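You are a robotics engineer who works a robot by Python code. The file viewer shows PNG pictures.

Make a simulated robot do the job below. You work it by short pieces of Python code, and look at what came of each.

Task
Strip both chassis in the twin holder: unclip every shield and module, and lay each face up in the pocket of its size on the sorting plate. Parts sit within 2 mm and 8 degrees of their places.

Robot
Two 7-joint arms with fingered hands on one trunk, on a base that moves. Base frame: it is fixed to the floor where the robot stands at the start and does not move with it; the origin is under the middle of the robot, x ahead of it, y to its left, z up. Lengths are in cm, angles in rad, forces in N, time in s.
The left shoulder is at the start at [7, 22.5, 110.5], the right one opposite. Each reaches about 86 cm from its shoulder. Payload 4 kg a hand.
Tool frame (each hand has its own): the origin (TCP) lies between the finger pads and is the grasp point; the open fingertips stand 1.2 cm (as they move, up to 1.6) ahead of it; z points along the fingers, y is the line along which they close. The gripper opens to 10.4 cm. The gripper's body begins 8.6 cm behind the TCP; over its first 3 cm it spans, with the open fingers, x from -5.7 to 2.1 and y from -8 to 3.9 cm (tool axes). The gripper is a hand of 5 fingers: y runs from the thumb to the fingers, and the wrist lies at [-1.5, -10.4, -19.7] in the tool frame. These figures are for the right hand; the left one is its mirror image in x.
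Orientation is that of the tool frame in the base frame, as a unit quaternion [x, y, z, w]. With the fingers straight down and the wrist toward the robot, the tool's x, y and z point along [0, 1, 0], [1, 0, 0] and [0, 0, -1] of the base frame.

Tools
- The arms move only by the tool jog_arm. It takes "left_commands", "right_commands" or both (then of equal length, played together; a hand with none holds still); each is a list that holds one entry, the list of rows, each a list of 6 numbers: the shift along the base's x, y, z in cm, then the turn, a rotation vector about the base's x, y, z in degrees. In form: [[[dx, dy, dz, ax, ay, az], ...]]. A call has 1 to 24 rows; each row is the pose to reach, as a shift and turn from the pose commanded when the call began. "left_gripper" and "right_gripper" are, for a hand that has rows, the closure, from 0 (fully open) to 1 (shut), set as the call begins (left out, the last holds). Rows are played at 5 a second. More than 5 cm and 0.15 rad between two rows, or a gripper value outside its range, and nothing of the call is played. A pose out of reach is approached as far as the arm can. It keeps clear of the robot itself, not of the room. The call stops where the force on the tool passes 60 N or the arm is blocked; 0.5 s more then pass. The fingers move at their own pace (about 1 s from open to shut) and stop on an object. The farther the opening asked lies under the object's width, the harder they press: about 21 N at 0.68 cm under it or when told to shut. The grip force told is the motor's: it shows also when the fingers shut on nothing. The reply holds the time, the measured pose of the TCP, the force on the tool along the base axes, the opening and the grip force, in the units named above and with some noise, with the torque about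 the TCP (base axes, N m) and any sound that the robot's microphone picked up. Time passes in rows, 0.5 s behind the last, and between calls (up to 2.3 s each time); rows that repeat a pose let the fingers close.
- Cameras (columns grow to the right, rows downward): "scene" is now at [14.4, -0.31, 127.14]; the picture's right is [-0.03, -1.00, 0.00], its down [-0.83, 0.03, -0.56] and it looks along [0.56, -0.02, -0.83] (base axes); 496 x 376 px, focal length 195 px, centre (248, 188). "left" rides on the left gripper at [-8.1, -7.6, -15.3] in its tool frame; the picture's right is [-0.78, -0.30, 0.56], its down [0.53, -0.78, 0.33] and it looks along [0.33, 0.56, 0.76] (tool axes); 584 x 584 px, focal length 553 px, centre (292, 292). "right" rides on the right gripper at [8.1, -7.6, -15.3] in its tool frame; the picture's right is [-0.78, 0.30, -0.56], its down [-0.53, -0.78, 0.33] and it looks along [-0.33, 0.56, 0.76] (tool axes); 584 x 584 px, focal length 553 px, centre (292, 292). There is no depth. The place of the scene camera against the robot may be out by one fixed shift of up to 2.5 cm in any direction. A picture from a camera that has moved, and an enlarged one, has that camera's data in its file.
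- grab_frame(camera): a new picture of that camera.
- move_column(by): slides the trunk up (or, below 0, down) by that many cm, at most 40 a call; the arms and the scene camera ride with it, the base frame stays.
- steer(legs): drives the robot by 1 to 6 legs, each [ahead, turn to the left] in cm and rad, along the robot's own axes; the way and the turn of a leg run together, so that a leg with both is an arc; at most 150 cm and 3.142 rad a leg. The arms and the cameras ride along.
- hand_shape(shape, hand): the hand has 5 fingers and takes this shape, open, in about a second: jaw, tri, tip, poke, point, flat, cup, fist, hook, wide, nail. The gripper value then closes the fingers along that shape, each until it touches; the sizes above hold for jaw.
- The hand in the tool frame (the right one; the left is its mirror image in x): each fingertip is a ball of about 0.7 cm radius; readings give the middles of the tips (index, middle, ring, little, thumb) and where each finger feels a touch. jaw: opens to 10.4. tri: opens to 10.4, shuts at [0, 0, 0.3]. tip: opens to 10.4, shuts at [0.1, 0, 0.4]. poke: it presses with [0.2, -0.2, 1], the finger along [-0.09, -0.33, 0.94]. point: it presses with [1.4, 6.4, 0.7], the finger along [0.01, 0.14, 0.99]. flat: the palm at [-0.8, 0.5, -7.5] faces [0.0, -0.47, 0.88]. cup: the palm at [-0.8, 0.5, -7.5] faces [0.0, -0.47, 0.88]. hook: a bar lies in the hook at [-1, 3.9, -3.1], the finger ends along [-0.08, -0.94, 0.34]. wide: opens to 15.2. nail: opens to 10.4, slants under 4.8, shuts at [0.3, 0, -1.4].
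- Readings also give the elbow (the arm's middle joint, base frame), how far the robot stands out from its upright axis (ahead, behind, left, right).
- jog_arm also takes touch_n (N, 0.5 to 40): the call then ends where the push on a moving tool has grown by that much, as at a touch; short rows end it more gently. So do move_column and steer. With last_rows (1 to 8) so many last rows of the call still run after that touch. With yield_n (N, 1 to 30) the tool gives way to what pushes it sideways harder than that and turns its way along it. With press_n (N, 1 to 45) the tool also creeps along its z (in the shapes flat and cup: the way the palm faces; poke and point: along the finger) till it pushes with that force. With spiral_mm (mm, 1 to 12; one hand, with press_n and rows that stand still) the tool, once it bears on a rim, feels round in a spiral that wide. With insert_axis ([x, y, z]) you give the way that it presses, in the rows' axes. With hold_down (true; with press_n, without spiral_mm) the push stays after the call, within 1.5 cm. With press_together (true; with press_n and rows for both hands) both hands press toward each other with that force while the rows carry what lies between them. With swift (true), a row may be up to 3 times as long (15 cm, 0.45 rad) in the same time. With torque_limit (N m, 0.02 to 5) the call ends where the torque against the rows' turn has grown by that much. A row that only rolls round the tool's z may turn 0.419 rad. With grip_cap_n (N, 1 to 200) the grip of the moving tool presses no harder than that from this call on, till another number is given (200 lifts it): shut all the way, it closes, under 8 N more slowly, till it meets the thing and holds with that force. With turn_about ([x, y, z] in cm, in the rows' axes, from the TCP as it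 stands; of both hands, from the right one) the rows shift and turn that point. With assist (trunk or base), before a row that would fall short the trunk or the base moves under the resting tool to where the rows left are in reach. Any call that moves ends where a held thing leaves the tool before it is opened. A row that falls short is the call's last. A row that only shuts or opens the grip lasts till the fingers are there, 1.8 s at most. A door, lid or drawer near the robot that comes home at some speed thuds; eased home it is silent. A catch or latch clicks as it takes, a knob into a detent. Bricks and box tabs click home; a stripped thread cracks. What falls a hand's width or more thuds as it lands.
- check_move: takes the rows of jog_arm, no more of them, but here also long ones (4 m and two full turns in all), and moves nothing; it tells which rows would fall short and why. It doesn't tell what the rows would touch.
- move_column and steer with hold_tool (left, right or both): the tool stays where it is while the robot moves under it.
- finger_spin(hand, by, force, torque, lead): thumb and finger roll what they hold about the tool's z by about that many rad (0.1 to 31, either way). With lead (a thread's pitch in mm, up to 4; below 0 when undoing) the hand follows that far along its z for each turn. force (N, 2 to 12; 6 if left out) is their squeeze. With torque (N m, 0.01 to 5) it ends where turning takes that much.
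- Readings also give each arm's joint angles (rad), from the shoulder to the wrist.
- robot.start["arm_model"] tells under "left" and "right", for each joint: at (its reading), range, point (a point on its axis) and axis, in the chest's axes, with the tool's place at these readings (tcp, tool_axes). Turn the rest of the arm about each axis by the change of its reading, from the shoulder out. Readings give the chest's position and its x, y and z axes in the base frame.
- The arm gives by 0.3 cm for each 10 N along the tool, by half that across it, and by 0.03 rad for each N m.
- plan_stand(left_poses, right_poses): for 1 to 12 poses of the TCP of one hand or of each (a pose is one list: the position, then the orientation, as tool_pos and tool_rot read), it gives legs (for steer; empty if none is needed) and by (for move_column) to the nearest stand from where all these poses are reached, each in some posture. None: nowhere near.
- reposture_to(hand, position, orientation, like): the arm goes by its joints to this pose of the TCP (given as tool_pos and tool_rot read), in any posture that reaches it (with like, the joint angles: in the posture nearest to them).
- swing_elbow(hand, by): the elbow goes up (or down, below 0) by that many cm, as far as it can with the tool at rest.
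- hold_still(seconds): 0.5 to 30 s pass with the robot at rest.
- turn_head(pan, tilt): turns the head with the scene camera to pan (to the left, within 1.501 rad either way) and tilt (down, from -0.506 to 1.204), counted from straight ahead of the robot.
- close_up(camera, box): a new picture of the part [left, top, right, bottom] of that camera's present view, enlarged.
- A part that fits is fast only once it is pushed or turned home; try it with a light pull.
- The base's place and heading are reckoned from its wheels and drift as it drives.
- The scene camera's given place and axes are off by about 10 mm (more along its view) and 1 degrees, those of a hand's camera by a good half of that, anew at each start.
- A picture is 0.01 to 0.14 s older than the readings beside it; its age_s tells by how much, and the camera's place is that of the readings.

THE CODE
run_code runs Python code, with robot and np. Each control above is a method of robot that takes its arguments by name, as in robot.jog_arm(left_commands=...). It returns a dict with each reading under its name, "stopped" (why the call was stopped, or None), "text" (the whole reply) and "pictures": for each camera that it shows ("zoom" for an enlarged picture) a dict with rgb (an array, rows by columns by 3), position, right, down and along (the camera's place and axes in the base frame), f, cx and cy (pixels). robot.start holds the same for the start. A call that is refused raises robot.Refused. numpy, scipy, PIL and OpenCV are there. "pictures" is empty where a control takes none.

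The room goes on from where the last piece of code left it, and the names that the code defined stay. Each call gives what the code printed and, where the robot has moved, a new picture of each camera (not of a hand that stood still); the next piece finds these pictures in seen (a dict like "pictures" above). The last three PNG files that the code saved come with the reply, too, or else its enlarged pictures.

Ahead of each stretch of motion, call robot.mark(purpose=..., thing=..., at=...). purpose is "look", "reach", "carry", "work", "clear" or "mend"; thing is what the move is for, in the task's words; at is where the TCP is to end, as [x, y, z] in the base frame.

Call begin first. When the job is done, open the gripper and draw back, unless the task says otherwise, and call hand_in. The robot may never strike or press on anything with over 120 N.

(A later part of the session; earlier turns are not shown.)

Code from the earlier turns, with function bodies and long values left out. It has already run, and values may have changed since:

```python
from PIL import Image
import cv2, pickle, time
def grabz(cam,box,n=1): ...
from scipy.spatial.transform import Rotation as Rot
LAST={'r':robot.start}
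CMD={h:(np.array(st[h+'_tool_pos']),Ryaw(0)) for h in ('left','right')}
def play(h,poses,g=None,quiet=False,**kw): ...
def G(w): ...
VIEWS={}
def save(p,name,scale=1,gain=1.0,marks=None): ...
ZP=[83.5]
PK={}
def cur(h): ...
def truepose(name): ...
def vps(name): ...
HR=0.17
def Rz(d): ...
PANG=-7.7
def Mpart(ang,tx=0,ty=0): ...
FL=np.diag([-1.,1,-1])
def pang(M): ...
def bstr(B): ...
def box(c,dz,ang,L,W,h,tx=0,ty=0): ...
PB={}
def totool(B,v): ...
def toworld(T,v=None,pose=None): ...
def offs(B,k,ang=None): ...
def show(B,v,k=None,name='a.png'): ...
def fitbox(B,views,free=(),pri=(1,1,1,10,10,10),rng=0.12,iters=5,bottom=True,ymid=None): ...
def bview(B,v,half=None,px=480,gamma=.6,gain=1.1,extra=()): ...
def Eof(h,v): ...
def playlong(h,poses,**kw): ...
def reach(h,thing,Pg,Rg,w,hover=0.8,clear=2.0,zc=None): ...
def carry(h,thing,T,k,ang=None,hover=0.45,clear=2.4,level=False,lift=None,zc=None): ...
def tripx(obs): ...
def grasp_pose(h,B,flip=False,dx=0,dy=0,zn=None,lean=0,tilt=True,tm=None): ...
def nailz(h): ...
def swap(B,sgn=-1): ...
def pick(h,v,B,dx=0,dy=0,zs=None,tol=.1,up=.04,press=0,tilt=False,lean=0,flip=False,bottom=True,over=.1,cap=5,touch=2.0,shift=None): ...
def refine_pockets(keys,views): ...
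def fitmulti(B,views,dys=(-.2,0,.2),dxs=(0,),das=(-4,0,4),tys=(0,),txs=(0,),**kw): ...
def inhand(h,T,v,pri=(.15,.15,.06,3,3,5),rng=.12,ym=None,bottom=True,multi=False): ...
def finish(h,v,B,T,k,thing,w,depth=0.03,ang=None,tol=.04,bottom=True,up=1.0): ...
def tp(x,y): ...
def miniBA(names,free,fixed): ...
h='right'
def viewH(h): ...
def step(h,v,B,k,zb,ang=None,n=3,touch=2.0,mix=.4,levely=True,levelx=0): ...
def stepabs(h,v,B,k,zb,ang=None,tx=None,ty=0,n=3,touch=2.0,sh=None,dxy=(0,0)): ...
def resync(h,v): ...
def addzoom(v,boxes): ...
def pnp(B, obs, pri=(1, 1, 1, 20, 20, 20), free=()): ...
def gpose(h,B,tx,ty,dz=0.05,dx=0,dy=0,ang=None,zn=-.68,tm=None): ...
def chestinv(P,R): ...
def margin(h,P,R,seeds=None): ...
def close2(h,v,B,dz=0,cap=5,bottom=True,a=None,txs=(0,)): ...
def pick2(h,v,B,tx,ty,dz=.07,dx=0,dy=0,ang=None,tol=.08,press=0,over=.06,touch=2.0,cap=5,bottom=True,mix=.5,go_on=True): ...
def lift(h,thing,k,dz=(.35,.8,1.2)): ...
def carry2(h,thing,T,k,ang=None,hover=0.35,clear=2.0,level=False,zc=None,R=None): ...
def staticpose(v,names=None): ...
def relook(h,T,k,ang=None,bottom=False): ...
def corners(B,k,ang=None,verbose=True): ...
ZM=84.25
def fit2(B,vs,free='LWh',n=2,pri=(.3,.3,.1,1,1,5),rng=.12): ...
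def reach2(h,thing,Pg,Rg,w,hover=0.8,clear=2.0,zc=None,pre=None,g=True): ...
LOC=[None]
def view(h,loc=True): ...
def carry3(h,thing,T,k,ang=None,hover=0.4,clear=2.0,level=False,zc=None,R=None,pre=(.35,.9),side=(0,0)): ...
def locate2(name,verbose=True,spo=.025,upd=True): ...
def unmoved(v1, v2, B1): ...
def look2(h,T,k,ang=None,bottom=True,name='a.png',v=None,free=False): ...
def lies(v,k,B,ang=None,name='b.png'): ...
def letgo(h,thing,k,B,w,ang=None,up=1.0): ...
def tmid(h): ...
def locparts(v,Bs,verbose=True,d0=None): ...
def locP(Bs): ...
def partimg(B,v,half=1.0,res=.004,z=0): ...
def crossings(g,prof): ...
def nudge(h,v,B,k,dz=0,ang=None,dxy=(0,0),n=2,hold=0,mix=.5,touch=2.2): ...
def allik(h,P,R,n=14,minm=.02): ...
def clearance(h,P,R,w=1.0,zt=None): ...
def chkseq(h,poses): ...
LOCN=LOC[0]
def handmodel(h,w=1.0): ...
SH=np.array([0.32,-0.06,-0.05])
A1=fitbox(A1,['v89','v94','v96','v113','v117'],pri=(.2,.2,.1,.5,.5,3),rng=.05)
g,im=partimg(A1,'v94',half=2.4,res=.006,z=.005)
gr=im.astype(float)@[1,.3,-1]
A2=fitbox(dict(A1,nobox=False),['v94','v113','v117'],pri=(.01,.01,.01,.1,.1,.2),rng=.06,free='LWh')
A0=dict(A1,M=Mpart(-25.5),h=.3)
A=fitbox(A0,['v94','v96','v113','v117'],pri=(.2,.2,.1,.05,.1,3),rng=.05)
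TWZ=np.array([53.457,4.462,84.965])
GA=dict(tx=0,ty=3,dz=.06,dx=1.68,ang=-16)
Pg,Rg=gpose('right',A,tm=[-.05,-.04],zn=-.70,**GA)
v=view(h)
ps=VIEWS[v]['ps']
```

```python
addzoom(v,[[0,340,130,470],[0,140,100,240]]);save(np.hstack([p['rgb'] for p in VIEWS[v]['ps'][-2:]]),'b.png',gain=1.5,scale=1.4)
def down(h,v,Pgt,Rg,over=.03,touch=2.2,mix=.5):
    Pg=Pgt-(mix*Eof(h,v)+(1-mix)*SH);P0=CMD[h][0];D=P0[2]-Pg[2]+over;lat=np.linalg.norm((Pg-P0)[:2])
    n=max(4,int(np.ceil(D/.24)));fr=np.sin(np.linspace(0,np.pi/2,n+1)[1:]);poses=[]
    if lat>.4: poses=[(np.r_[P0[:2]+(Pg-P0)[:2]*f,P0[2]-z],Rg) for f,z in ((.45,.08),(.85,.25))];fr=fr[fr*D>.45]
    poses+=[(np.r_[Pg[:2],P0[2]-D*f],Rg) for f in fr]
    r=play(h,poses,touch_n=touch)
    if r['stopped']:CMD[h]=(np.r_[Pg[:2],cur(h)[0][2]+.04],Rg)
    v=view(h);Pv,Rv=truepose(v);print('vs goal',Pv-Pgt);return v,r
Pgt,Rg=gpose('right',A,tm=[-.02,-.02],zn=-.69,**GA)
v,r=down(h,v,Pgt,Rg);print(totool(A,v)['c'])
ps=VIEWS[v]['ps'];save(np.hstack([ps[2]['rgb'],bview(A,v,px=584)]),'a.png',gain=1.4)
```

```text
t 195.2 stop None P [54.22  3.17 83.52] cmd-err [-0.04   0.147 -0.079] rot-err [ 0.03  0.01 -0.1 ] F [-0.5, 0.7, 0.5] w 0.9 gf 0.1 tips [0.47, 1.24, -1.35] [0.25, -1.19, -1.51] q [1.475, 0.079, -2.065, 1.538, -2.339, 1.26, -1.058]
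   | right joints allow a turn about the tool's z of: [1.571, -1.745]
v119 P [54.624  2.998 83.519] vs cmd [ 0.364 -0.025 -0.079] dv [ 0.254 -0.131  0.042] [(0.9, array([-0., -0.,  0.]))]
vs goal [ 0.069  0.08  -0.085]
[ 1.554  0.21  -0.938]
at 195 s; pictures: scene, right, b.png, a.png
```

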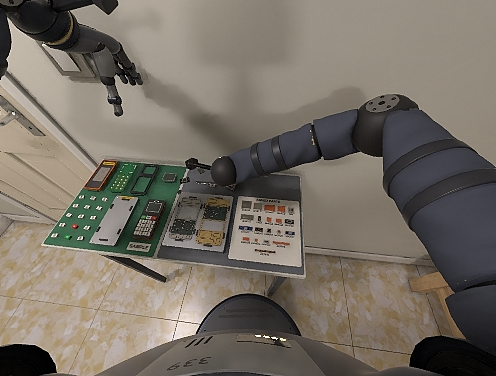

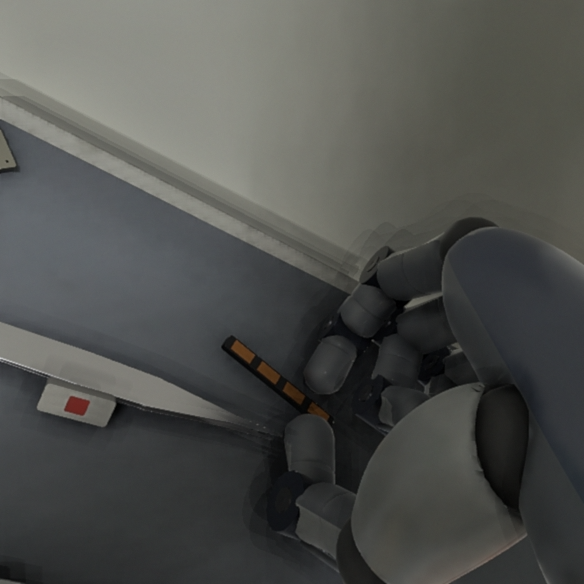

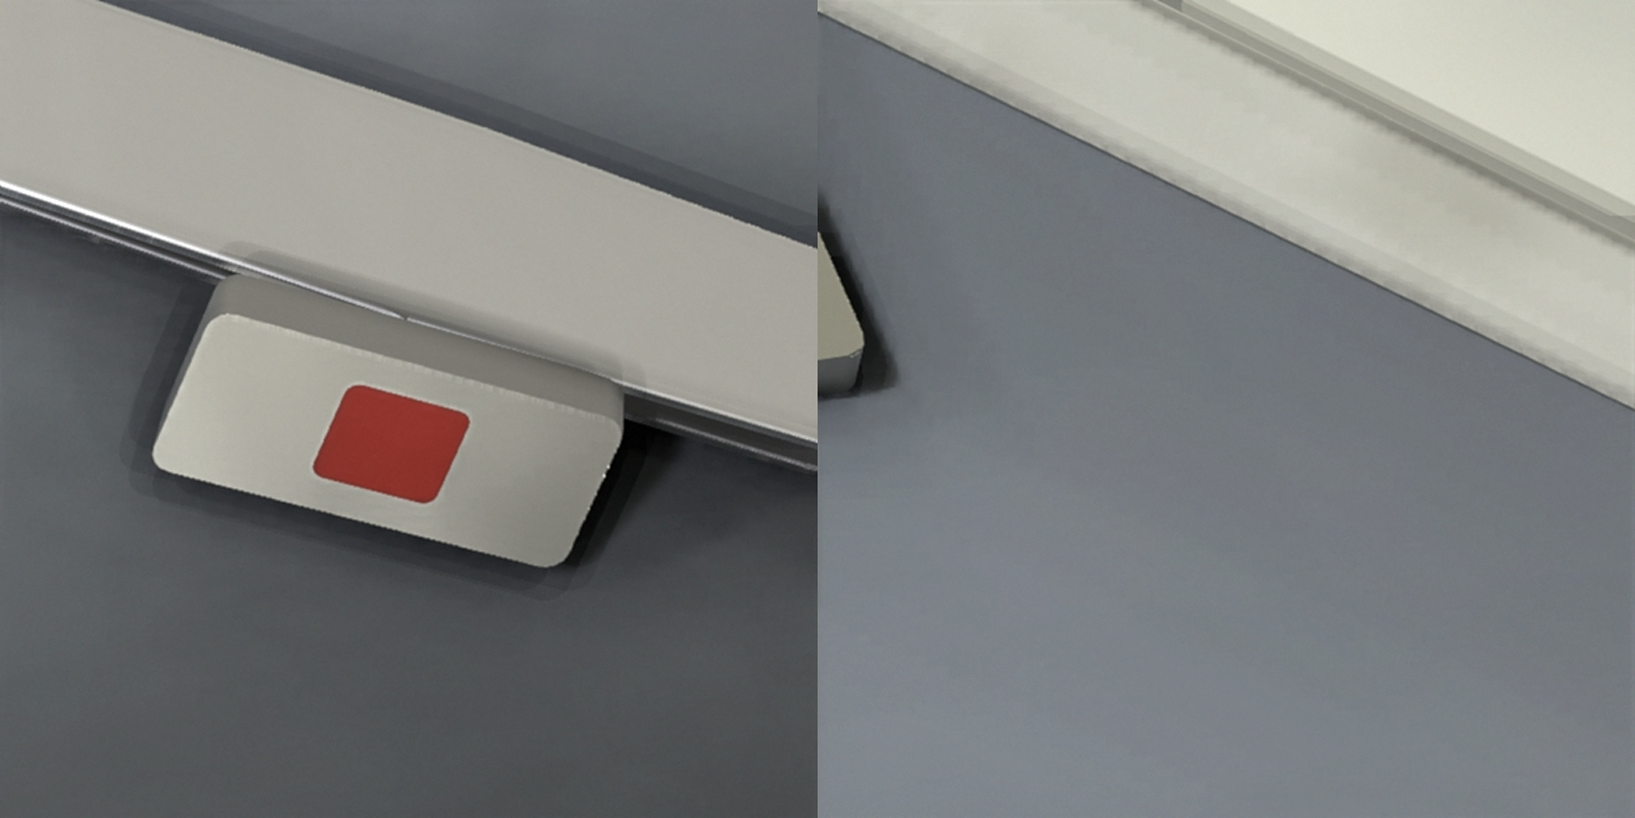

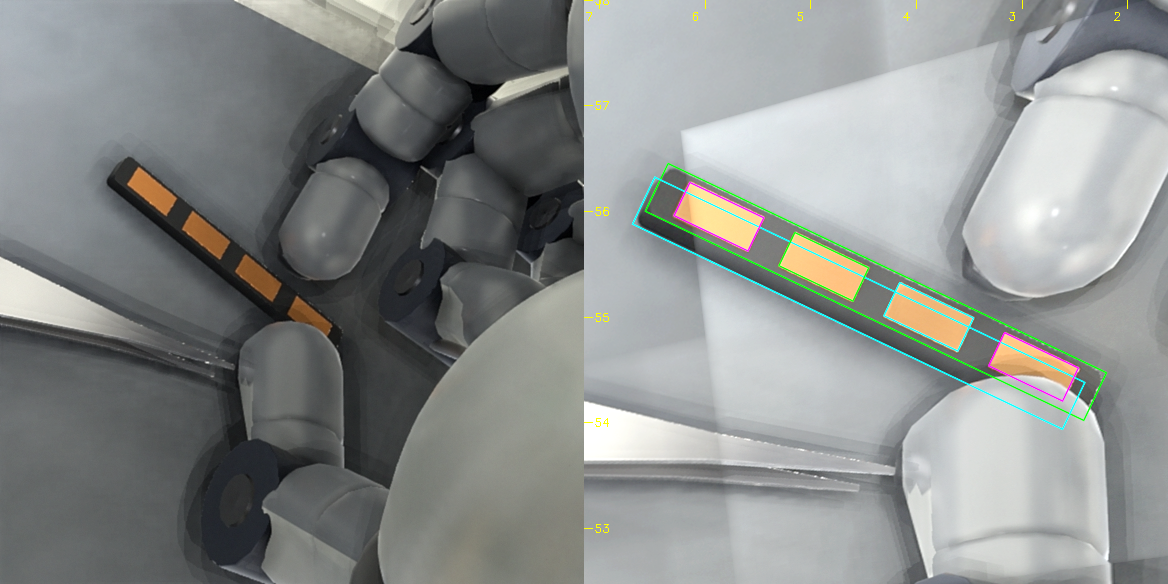

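```python
LOC[0]=LOCN
P,R=CMD[h];play(h,[(P+[0,0,.02],R)]*4,g=1.0,grip_cap_n=5)
v=view(h)
def fitpiv(B,v,piv,das=(0,),tys=(0,),dys=(0,),**kw):
    best=None
    for da in das:
      for ty in tys:
        for dy in dys:
            S=dict(B);X=B['c']+B['M']@piv;S['M']=Rz(da)@B['M']@Rot.from_rotvec(np.radians([0,ty,0])).as_matrix();S['c']=X-S['M']@piv+dy*B['M'][:,1]
            try:f=fitbox(S,[v],**kw)
            except Exception:continue
            if best is None or f['q']*f['n']>best['q']*best['n']:best=f
    return best
piv=np.array([1.6,0,-.15])
B=fitpiv(A,v,piv,das=(0,3,6,9,12),dys=(-.15,0,.15),pri=(.3,.3,.03,2,2,8),rng=.08);print(bstr(B));T=totool(B,v);print(T['c'])
ps=VIEWS[v]['ps'];save(np.hstack([ps[2]['rgb'],bview(B,v,px=584)]),'b.png',gain=1.4)
if B['q']>.7 and '[' in str(LAST['r']['right_touch'])[1:]:
    r=lift(h,'short aerial','aerialS',dz=(.3,.7,1.1));v=view(h)
    B=fitpiv(toworld(T,v),v,piv,das=(-3,0,3),tys=(0,-4,-8,-12,-16),pri=(.15,.15,.05,3,6,5),rng=.08);print(bstr(B));T=totool(B,v);print(T['c'])
    ps=VIEWS[v]['ps'];save(np.hstack([ps[2]['rgb'],bview(B,v,px=584)]),'a.png',gain=1.4)
```

```text
t 196.7 stop None P [54.36  3.06 83.64] cmd-err [0.1   0.037 0.021] rot-err [ 0.03  0.01 -0.1 ] F [-0.2, -1.0, 0.5] w 0.09 gf 5.0 tips [0.46, 0.74, -1.38] [0.29, -0.9, -1.42] q [1.475, 0.08, -2.065, 1.539, -2.34, 1.26, -1.058]
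   | left_mean force: [-0.21, -0.03, -0.07]
   | right_mean force: [-0.08, 0.15, 0.64]
   | right_touch: [[0.1, 0.12, -0.84], -, -, -, [0.05, -0.42, -0.9]]
   | right joints allow a turn about the tool's z of: [1.571, -1.745]
c [54.912  4.496 84.548] (top-plate -0.172) ang -16.69 tilt [ 3.3 -1. ] L 4.600 W 0.500 h 0.300 q 1.00 n 103 sdz 0.029
[ 1.6   -0.098 -0.853]
t 197.8 stop None P [54.28  2.95 84.79] cmd-err [ 0.02  -0.073  0.071] rot-err [ 0.03  0.01 -0.1 ] F [0.4, 0.1, 0.6] w 0.05 gf 5.0 tips [0.39, 0.7, -1.29] [0.29, -0.9, -1.42] q [1.496, 0.089, -2.053, 1.562, -2.325, 1.272, -1.063]
   | right_touch: [[-0.01, 0.05, -0.75], -, -, -, [-0.08, -0.42, -0.88]]
   | right joints allow a turn about the tool's z of: [1.571, -1.396]
c [54.848  4.492 85.64 ] (top-plate 0.920) ang -15.41 tilt [ 5.  -2.8] L 4.600 W 0.500 h 0.300 q 1.00 n 103 sdz 0.046
[ 1.639 -0.166 -0.857]
at 198 s; pictures: scene, right, b.png, a.png
```

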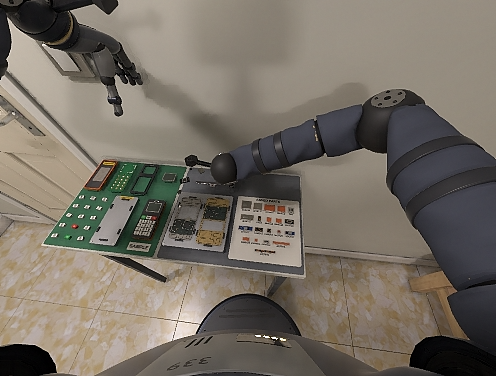

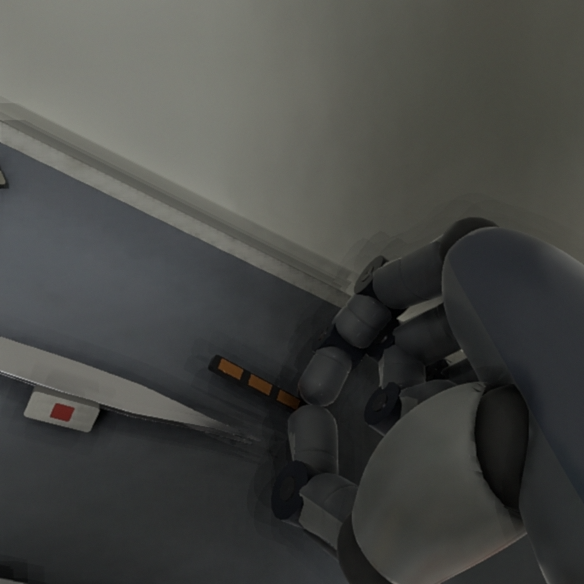

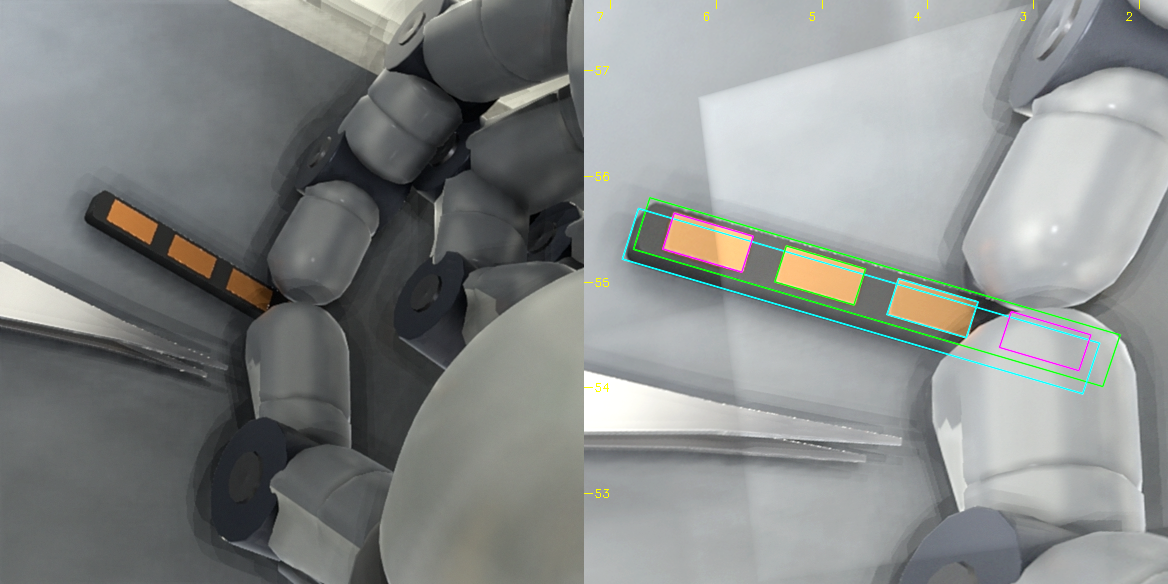

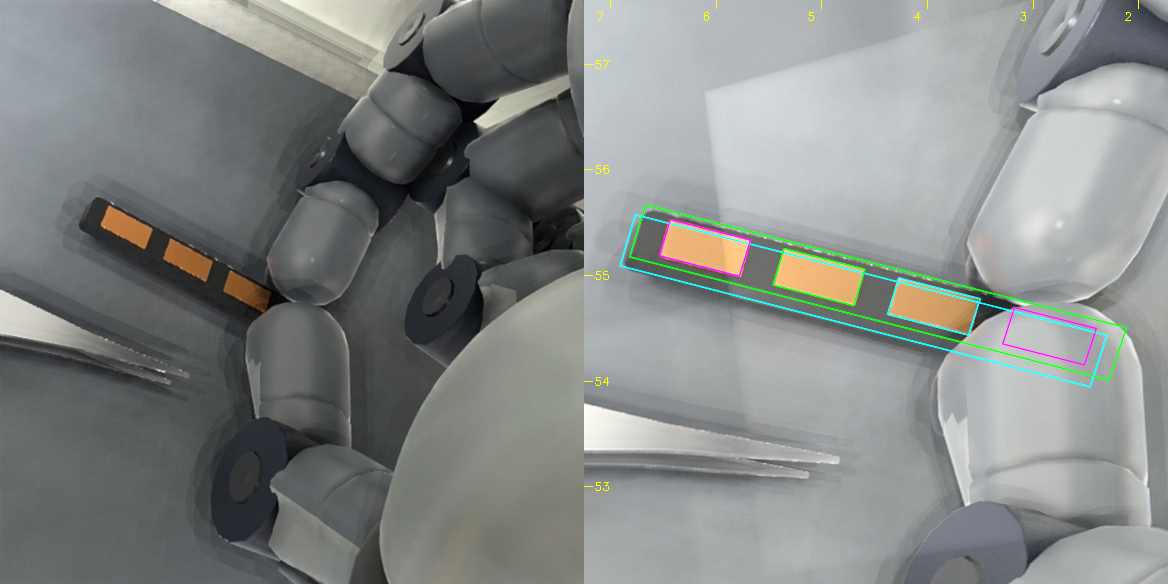

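```python
LOC[0]=locate2
r=carry2(h,'short aerial',T,'aerialS',hover=.55,clear=2.6,R=Mpart(PANG,0,1)@FL)
v=view(h)
B=fitpiv(toworld(T,v),v,piv,das=(-2,0,2),tys=(0,-3,-6),pri=(.12,.12,.04,3,6,5),rng=.07);print(bstr(B),np.degrees(B['sd'][3:6]).round(2));T=totool(B,v);print(T['c'])
offs(B,'aerialS');corners(B,'aerialS');show(B,v,'aerialS')
```

```text
t 200.6 stop None P [ 32.22 -12.18  84.77] cmd-err [-0.043 -0.081 -0.133] rot-err [ 0.12 -0.26 -0.36] F [0.4, -0.7, -0.5] w 0.04 gf 5.1 tips [0.39, 0.7, -1.29] [0.29, -0.9, -1.42] q [1.494, 0.438, -2.382, 2.464, -2.772, 1.632, -0.667]
   | right_touch: [[0.03, 0.12, -0.81], -, -, -, [-0.14, -0.43, -0.79]]
   | right joints allow a turn about the tool's z of: [4.887, -0.175]
v122 n 37 0 med 0.0009 P [ 32.534 -12.214  84.82 ] yaw -8.80 vs cmd [ 0.27  -0.115 -0.083] [ 0.1  -0.3  -0.24] dv [ 0.249 -0.031 -0.008] po [ 0.265 -0.077]
c [ 32.547 -10.54   85.706] (top-plate 0.986) ang -6.04 tilt [ 5.9 -5.9] L 4.600 W 0.500 h 0.300 q 1.00 n 103 sdz 0.038 [1.57 0.83 0.31]
[ 1.674 -0.238 -0.854]
   off pocket [-0.109 -0.017] turn 1.66 bottom over rim 0.519
   corners (-1+1) 0.077 0.189 z0.307 | (-1-1) 0.092 -0.106 z0.255 | (+1+1) 0.028 0.105 z0.782 | (+1-1) 0.014 -0.023 z0.731 worst -0.106
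at 201 s; pictures: scene, right, a.png
```

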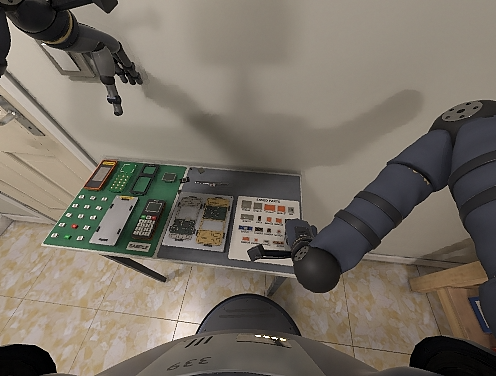

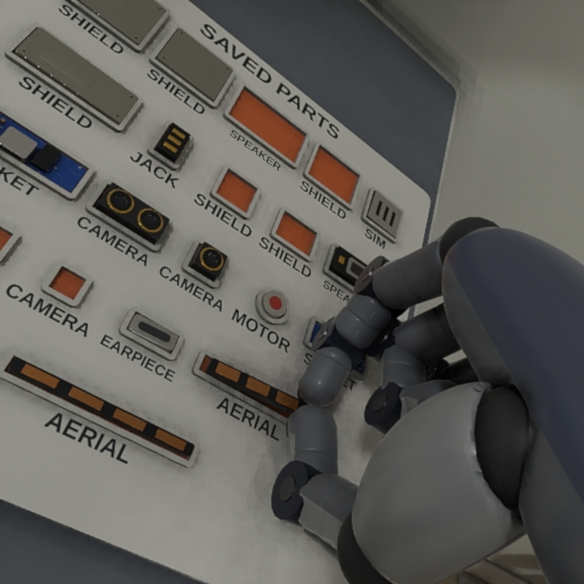

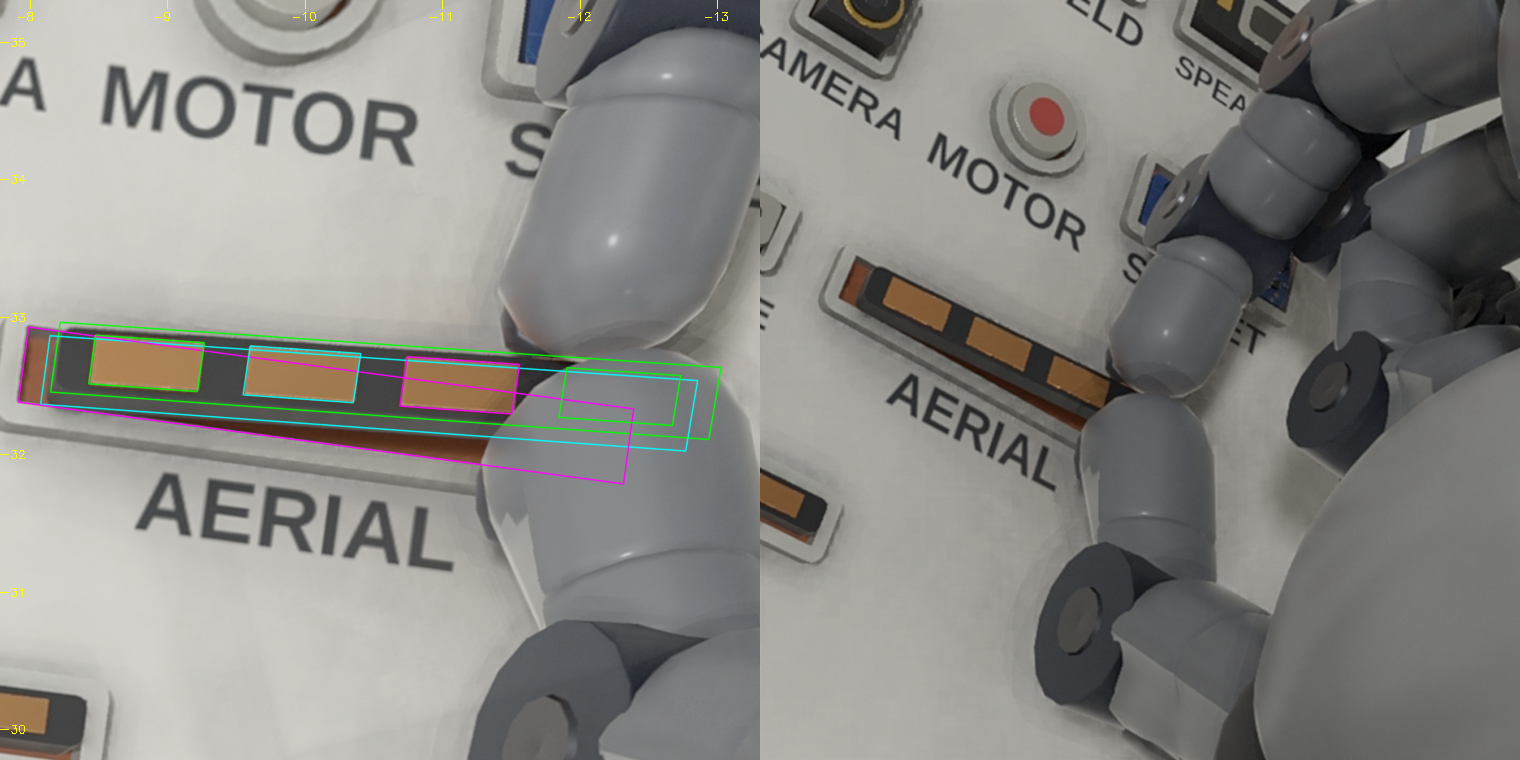

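```python
addzoom(v,[[180,320,320,460],[80,165,180,265],[165,220,245,300],[130,105,210,185],[20,240,120,340],[105,290,195,380]])
Bx=fitbox(dict(B,nobox=False,boxvec=[-.6,-.6,-.6]),[v],pri=(.1,.1,.04,6,4,4),rng=.05,free='Wh');print(bstr(Bx),np.degrees(Bx['sd'][3:6]).round(2));corners(Bx,'aerialS')
Bx=fitbox(dict(B,nobox=False,boxvec=[-.6,-.6,-.6]),[v],pri=(.1,.1,.04,6,4,4),rng=.05);print(bstr(Bx),np.degrees(Bx['sd'][3:6]).round(2));corners(Bx,'aerialS')
save(np.hstack([bview(Bx,v,px=900),cv2.resize(VIEWS[v]['ps'][-6]['rgb'],(900,900),interpolation=cv2.INTER_CUBIC)]),'a.png',gain=1.2)
save(np.hstack([p['rgb'] for p in VIEWS[v]['ps'][-5:-2]]),'b.png',gain=1.5)
```

```text
c [ 32.547 -10.544  85.699] (top-plate 0.979) ang -6.06 tilt [ 4.5 -5.5] L 4.600 W 0.459 h 0.657 q 0.88 n 273 sdz 0.037 [1.64 0.77 0.28]
   corners (-1+1) 0.111 0.173 z-0.044 | (-1-1) 0.125 -0.091 z-0.080 | (+1+1) -0.010 0.076 z0.394 | (+1-1) -0.023 0.005 z0.358 worst -0.061
c [ 32.542 -10.538  85.711] (top-plate 0.991) ang -6.76 tilt [-5.2 -5.2] L 4.600 W 0.500 h 0.300 q 0.74 n 243 sdz 0.034 [0.64 0.71 0.39]
   corners (-1+1) 0.074 0.267 z0.292 | (-1-1) 0.082 -0.185 z0.336 | (+1+1) 0.026 0.154 z0.711 | (+1-1) 0.018 -0.072 z0.756 worst -0.185
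at 201 s; pictures: a.png, b.png
```

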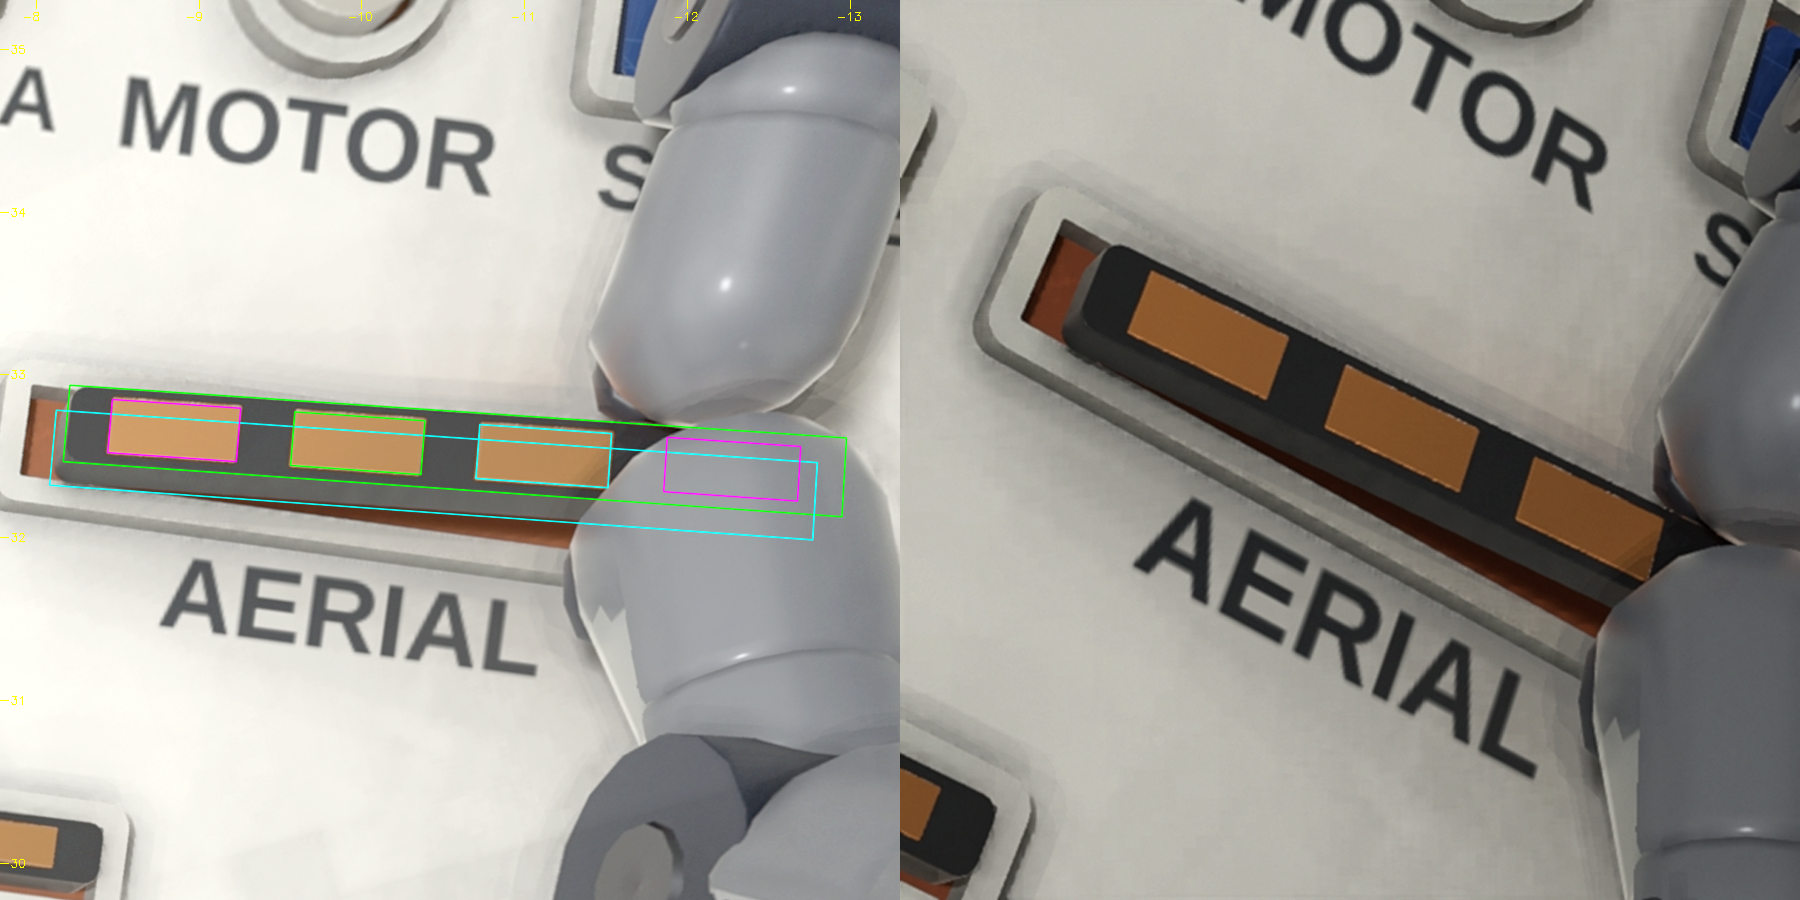

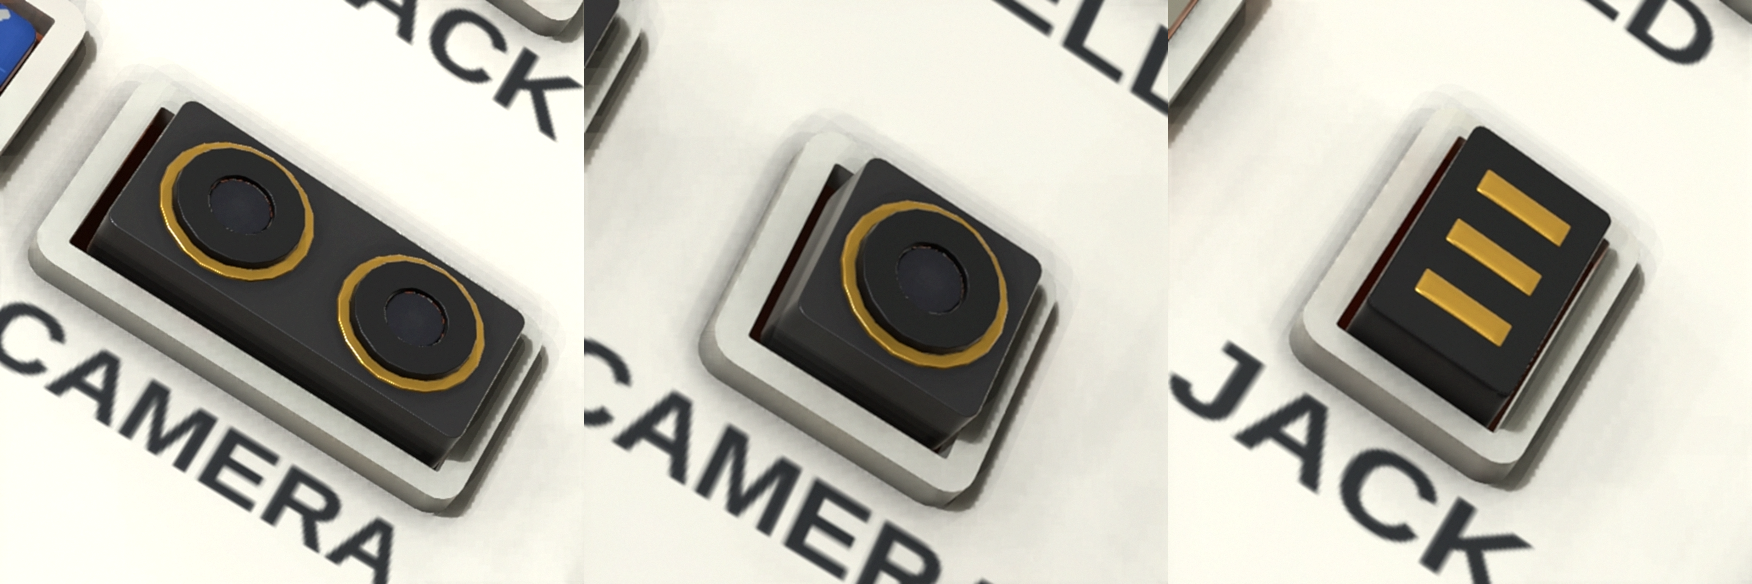

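```python
Af=fitbox(dict(A,nobox=False),['v118','v119','v113','v117'],pri=(.03,.03,.01,.01,.01,.3),rng=.05,free='Wh');print(bstr(Af))
print(bstr(fitbox(A,['v119'],pri=(.1,.1,.01,6,4,3),rng=.05)))
for vv in ('v119',):
    g,im=partimg(Af,vv,half=.7,res=.004,z=0);pr=im.astype(float)[:,np.abs(g+.55)<.12].mean(1)[::-1];pr2=im.astype(float)[:,np.abs(g)<.08].mean(1)[::-1]
Bq=dict(B,M=Mpart(pang(B['M']),0,-5.5));g,im=partimg(Bq,v,half=.7,res=.004);qr=im.astype(float)[:,np.abs(g+.55)<.12].mean(1)[::-1];qr2=im.astype(float)[:,np.abs(g)<.08].mean(1)[::-1]
cv=np.full((600,1400,3),255,np.uint8)
for k,(a,col) in enumerate(((pr[:,0],(255,0,0)),(pr2[:,1]*3,(255,128,0)),(qr[:,0],(0,0,255)),(qr2[:,1]*3,(0,160,255)))):
    cv2.polylines(cv,[np.c_[(g+.7)*1000,599-np.clip(a*2.2,0,599)].astype(np.int32)],False,col,1)
for x in np.arange(-.6,.7,.1):cv2.line(cv,(int((x+.7)*1000),590),(int((x+.7)*1000),599),(0,0,0),1);cv2.putText(cv,'%.1f'%x,(int((x+.7)*1000)-12,585),0,.4,(0,0,0),1)
Image.fromarray(cv).save('a.png')
for Bx_,vv in ((Af,'v119'),(Bq,v)):
    o=Bx_['M'].T@(vps(vv)[0]['position']-Bx_['c']);print('view slope y',o[1]/o[2])
```

```text
c [55.235  4.389 84.53 ] (top-plate -0.190) ang -25.50 tilt [0.  0.1] L 4.600 W 0.487 h 0.288 q 0.87 n 1472 sdz 0.002
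c [55.239  4.388 84.536] (top-plate -0.184) ang -25.69 tilt [ 6.7 -0.3] L 4.600 W 0.500 h 0.300 q 1.00 n 127 sdz 0.010
view slope y -0.5660846935163387
view slope y -0.44172262574373305
at 201 s; pictures: a.png
```

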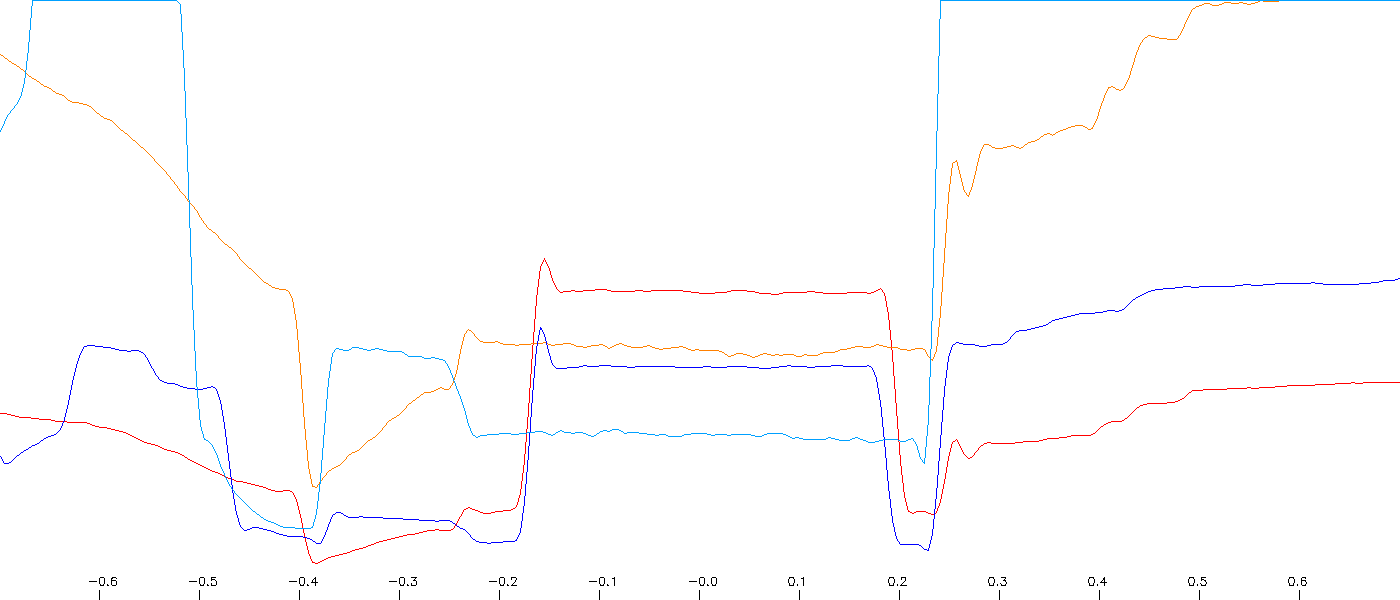

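```python
B['feat']=[(x,0,.78,.36,.018) for x in (-1.65,-.55,.55,1.65)];B['h']=.29;B['M']=Mpart(pang(B['M']),-1,-5.5)
B=fitbox(B,[v],pri=(.1,.1,.035,.3,4,4),rng=.05);print(bstr(B));T=totool(B,v);print(T['c']);corners(B,'aerialS')
SH=np.array([0.29,-0.06,-0.05])
lo=min((B['c']+B['M']@np.array([-2.3,s*.25,-.29]))[2] for s in (-1,1))-ZP[0]-HR
r=nudge(h,v,B,'aerialS',dz=.09-lo,hold=1)
v0=v;B0=B;v,B,T,w=look2(h,T,'aerialS');print(unmoved(v0,v,B0))
```

```text
c [ 32.541 -10.535  85.707] (top-plate 0.987) ang -6.48 tilt [-0.9 -5.4] L 4.600 W 0.500 h 0.290 q 1.00 n 109 sdz 0.032
[ 1.679 -0.245 -0.854]
   corners (-1+1) 0.070 0.241 z0.306 | (-1-1) 0.081 -0.161 z0.314 | (+1+1) 0.032 0.136 z0.742 | (+1-1) 0.021 -0.056 z0.750 worst -0.161
   off pocket [-0.15  -0.005] turn 1.22 bottom over rim 0.528
t 201.5 stop None P [ 32.29 -12.13  84.59] cmd-err [-0.078 -0.008 -0.097] rot-err [ 0.21 -0.18 -0.12] F [-0.2, -0.2, -0.4] w 0.04 gf 4.6 tips [0.39, 0.7, -1.29] [0.29, -0.9, -1.42] q [1.485, 0.436, -2.375, 2.454, -2.763, 1.637, -0.658]
   | right_touch: [[0.0, 0.11, -0.82], -, -, -, [-0.07, -0.38, -0.79]]
   | right joints allow a turn about the tool's z of: [4.887, -0.175]
v123 n 37 0 med 0.0010 P [ 32.682 -12.226  84.63 ] yaw -9.83 vs cmd [ 0.314 -0.104 -0.057] [ 0.11 -0.28 -0.04] dv [ 0.143 -0.132  0.055] po [ 0.265 -0.077]
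c [ 32.722 -10.553  85.518] (top-plate 0.798) ang -7.51 tilt [-0.9 -5.4] L 4.600 W 0.500 h 0.290 q 1.00 n 109 sdz 0.005
   off pocket [ 0.03  -0.023] turn 0.19 bottom over rim 0.339
   corners (-1+1) 0.068 0.018 z0.118 | (-1-1) 0.070 0.062 z0.126 | (+1+1) 0.033 -0.004 z0.552 | (+1-1) 0.031 0.084 z0.560 worst -0.004
   in tool [ 1.673 -0.243 -0.856]
[(-2, -6, 0.84), (-4, 5, 0.89)]
at 201 s; pictures: scene, a.png
```

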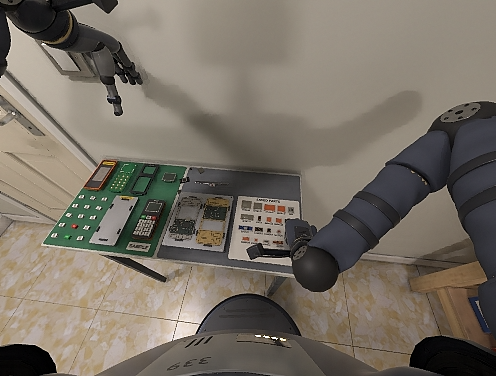

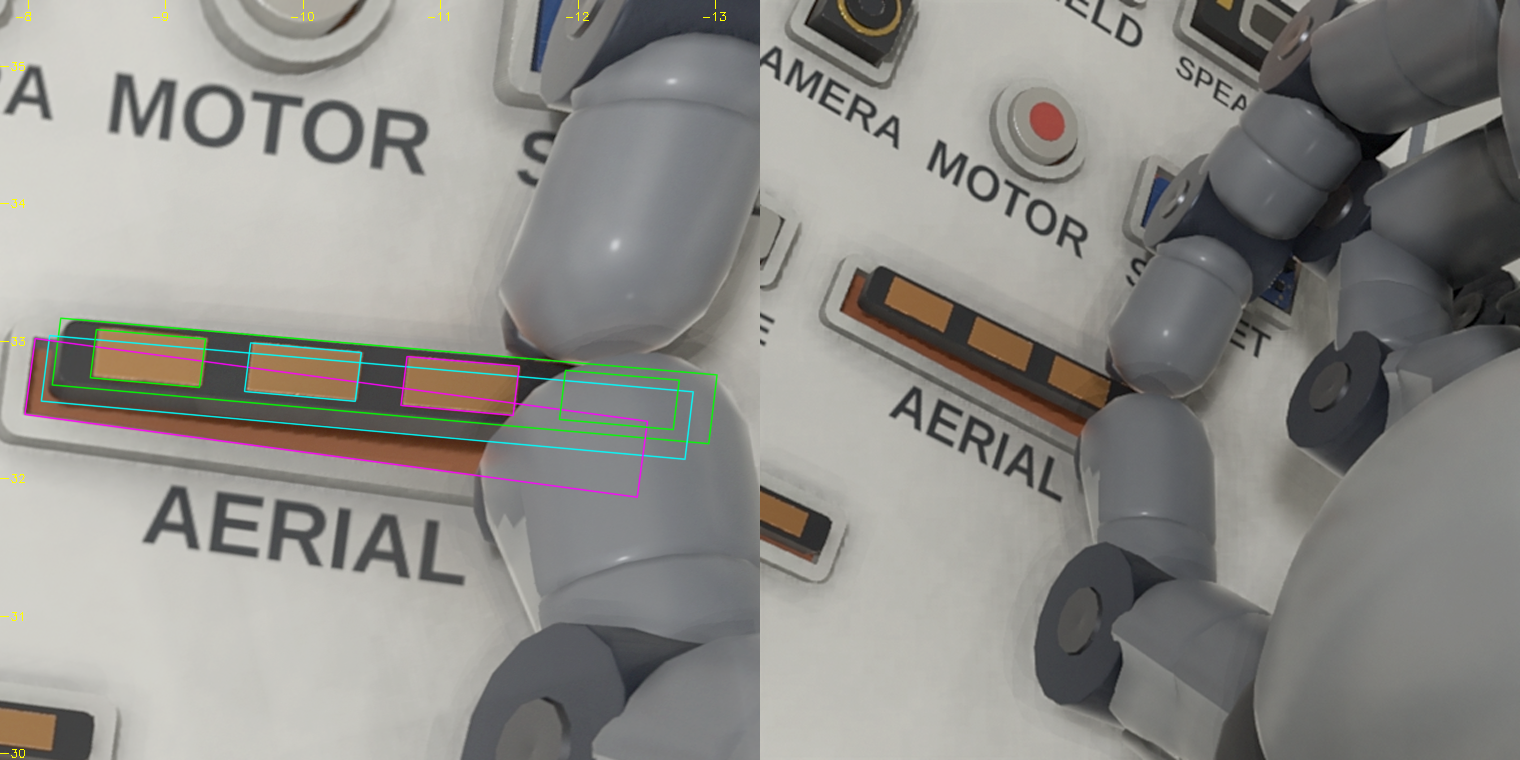

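```python
r=nudge(h,v,B,'aerialS',dz=-.23,dxy=(0,-.02),n=3)
v=view(h)
def lookpiv(v,T,k,piv,ang=None,tys=(0,2)):
    B=fitpiv(toworld(T,v),v,piv,das=(-1,0,1),tys=tys,pri=(.05,.05,.02,.3,1.5,2),rng=.04);print(bstr(B));T=totool(B,v);print(T['c'])
    offs(B,k,ang);w=corners(B,k,ang);show(B,v,k);return B,T,w
B,T,w=lookpiv(v,T,'aerialS',piv)
```

```text
off pocket [ 0.03  -0.023] turn 0.19 bottom over rim 0.339
t 202.5 stop None P [ 32.48 -12.11  84.33] cmd-err [ 0.13   0.031 -0.127] rot-err [ 0.12 -0.25 -0.19] F [0.7, -0.1, -0.4] w 0.04 gf 5.2 tips [0.39, 0.7, -1.29] [0.29, -0.9, -1.42] q [1.48, 0.431, -2.375, 2.447, -2.765, 1.637, -0.658]
   | right_touch: [[0.06, 0.11, -0.81], -, -, -, [-0.12, -0.48, -0.82]]
   | right joints allow a turn about the tool's z of: [4.887, -0.175]
v124 n 36 0 med 0.0009 P [ 32.684 -12.106  84.411] yaw -9.77 vs cmd [ 0.334  0.035 -0.046] [ 0.11 -0.25  0.02] dv [ 0.296 -0.007  0.18 ] po [ 0.265 -0.077]
c [ 32.713 -10.458  85.3  ] (top-plate 0.580) ang -6.93 tilt [-1.  -4.5] L 4.600 W 0.500 h 0.290 q 1.00 n 108 sdz 0.019
[ 1.647 -0.248 -0.857]
   off pocket [0.022 0.077] turn 0.77 bottom over rim 0.121
   corners (-1+1) -0.035 0.062 z-0.064 | (-1-1) -0.029 0.018 z-0.056 | (+1+1) 0.130 -0.005 z0.297 | (+1-1) 0.123 0.086 z0.306 worst -0.035
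at 202 s; pictures: scene, a.png
```

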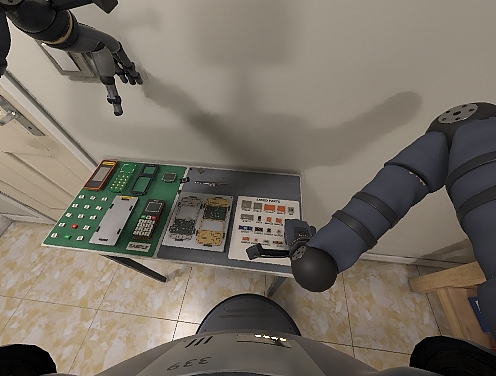

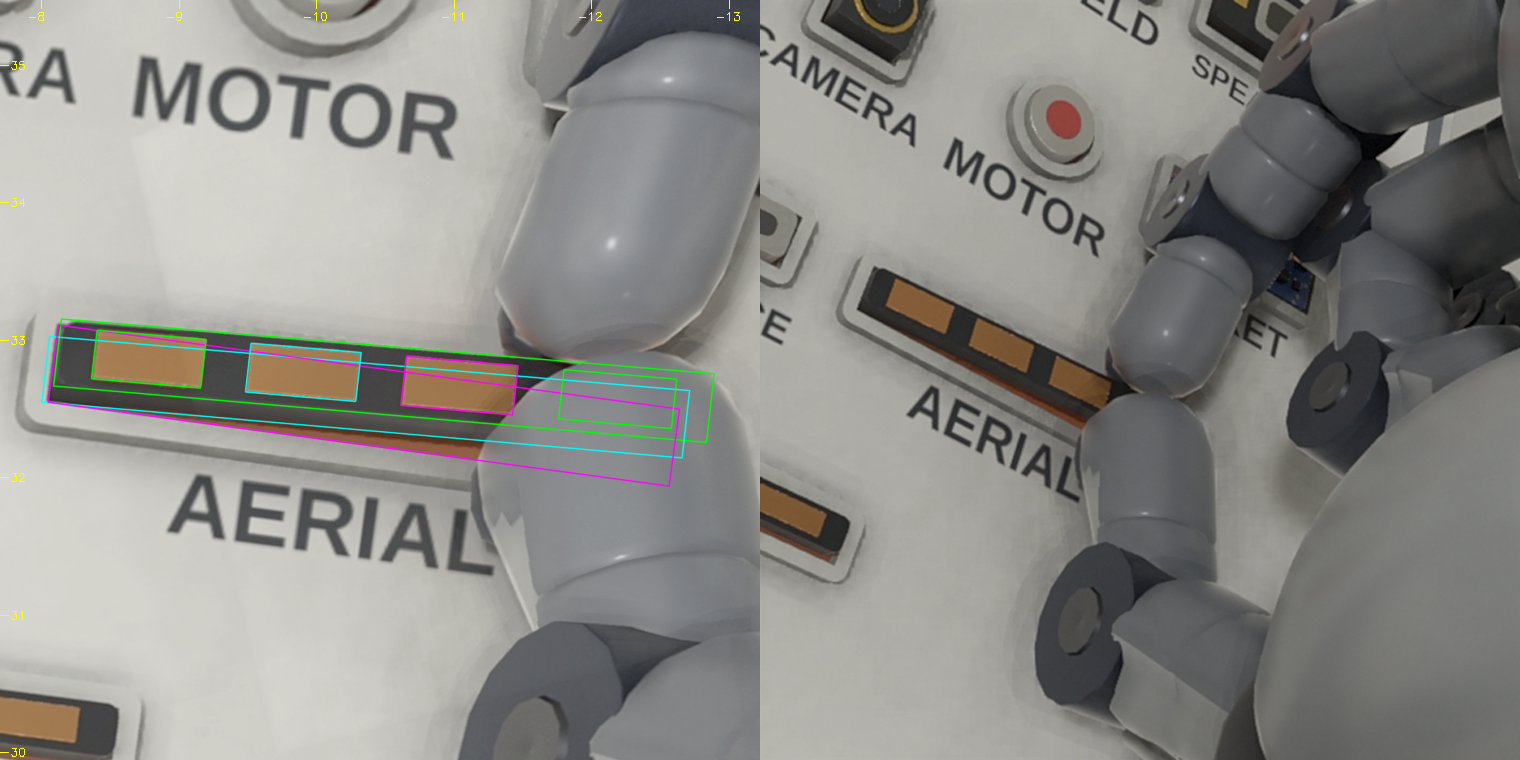

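```python
a=grabz('right',[190,340,260,410],2)
r=nudge(h,v,B,'aerialS',dz=-.19,dxy=(0,.01),n=3)
v=view(h);B,T,w=lookpiv(v,T,'aerialS',piv,tys=(0,1.5,3))
b=grabz('right',[190,340,260,410],2);save(np.hstack([a['rgb'],b['rgb']]),'b.png',gain=1.6,scale=1.3)
```

```text
off pocket [0.022 0.077] turn 0.77 bottom over rim 0.121
t 203.9 stop stopped in row 3 (right hand): the force on the tool changed by as much as was asked; the commanded pose now lies on the row's line, as far along as the tool got P [ 32.24 -12.19  84.24] cmd-err [-0.088 -0.03  -0.027] rot-err [ 0.35 -0.35  0.25] F [0.0, 0.6, 0.6] w 0.0 gf 5.1 tips [0.39, 0.7, -1.29] [0.29, -0.9, -1.42] q [1.475, 0.431, -2.375, 2.445, -2.765, 1.641, -0.651]
   | right_touch: [[-0.04, 0.01, -0.84], -, -, -, [-0.09, -0.35, -0.78]]
   | right joints allow a turn about the tool's z of: [4.887, -0.175]
   | stopped in row 3 (right hand): the force on the tool changed by as much as was asked; the commanded pose now lies on the row's line, as far along as the tool got
v125 n 35 0 med 0.0008 P [ 32.621 -12.176  84.273] yaw -10.26 vs cmd [ 0.293 -0.016  0.006] [ 0.13 -0.24  0.3 ] dv [ 0.192 -0.    -0.074] po [ 0.265 -0.077]
c [ 32.642 -10.499  85.251] (top-plate 0.531) ang -7.42 tilt [-0.8 -1.2] L 4.600 W 0.500 h 0.290 q 0.94 n 107 sdz 0.019
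[ 1.674 -0.274 -0.945]
   off pocket [-0.046  0.052] turn 0.28 bottom over rim 0.071
   corners (-1+1) -0.006 0.105 z0.019 | (-1-1) -0.004 -0.024 z0.025 | (+1+1) 0.087 0.081 z0.116 | (+1-1) 0.085 -0.001 z0.123 worst -0.024
at 204 s; pictures: scene, a.png, b.png
```

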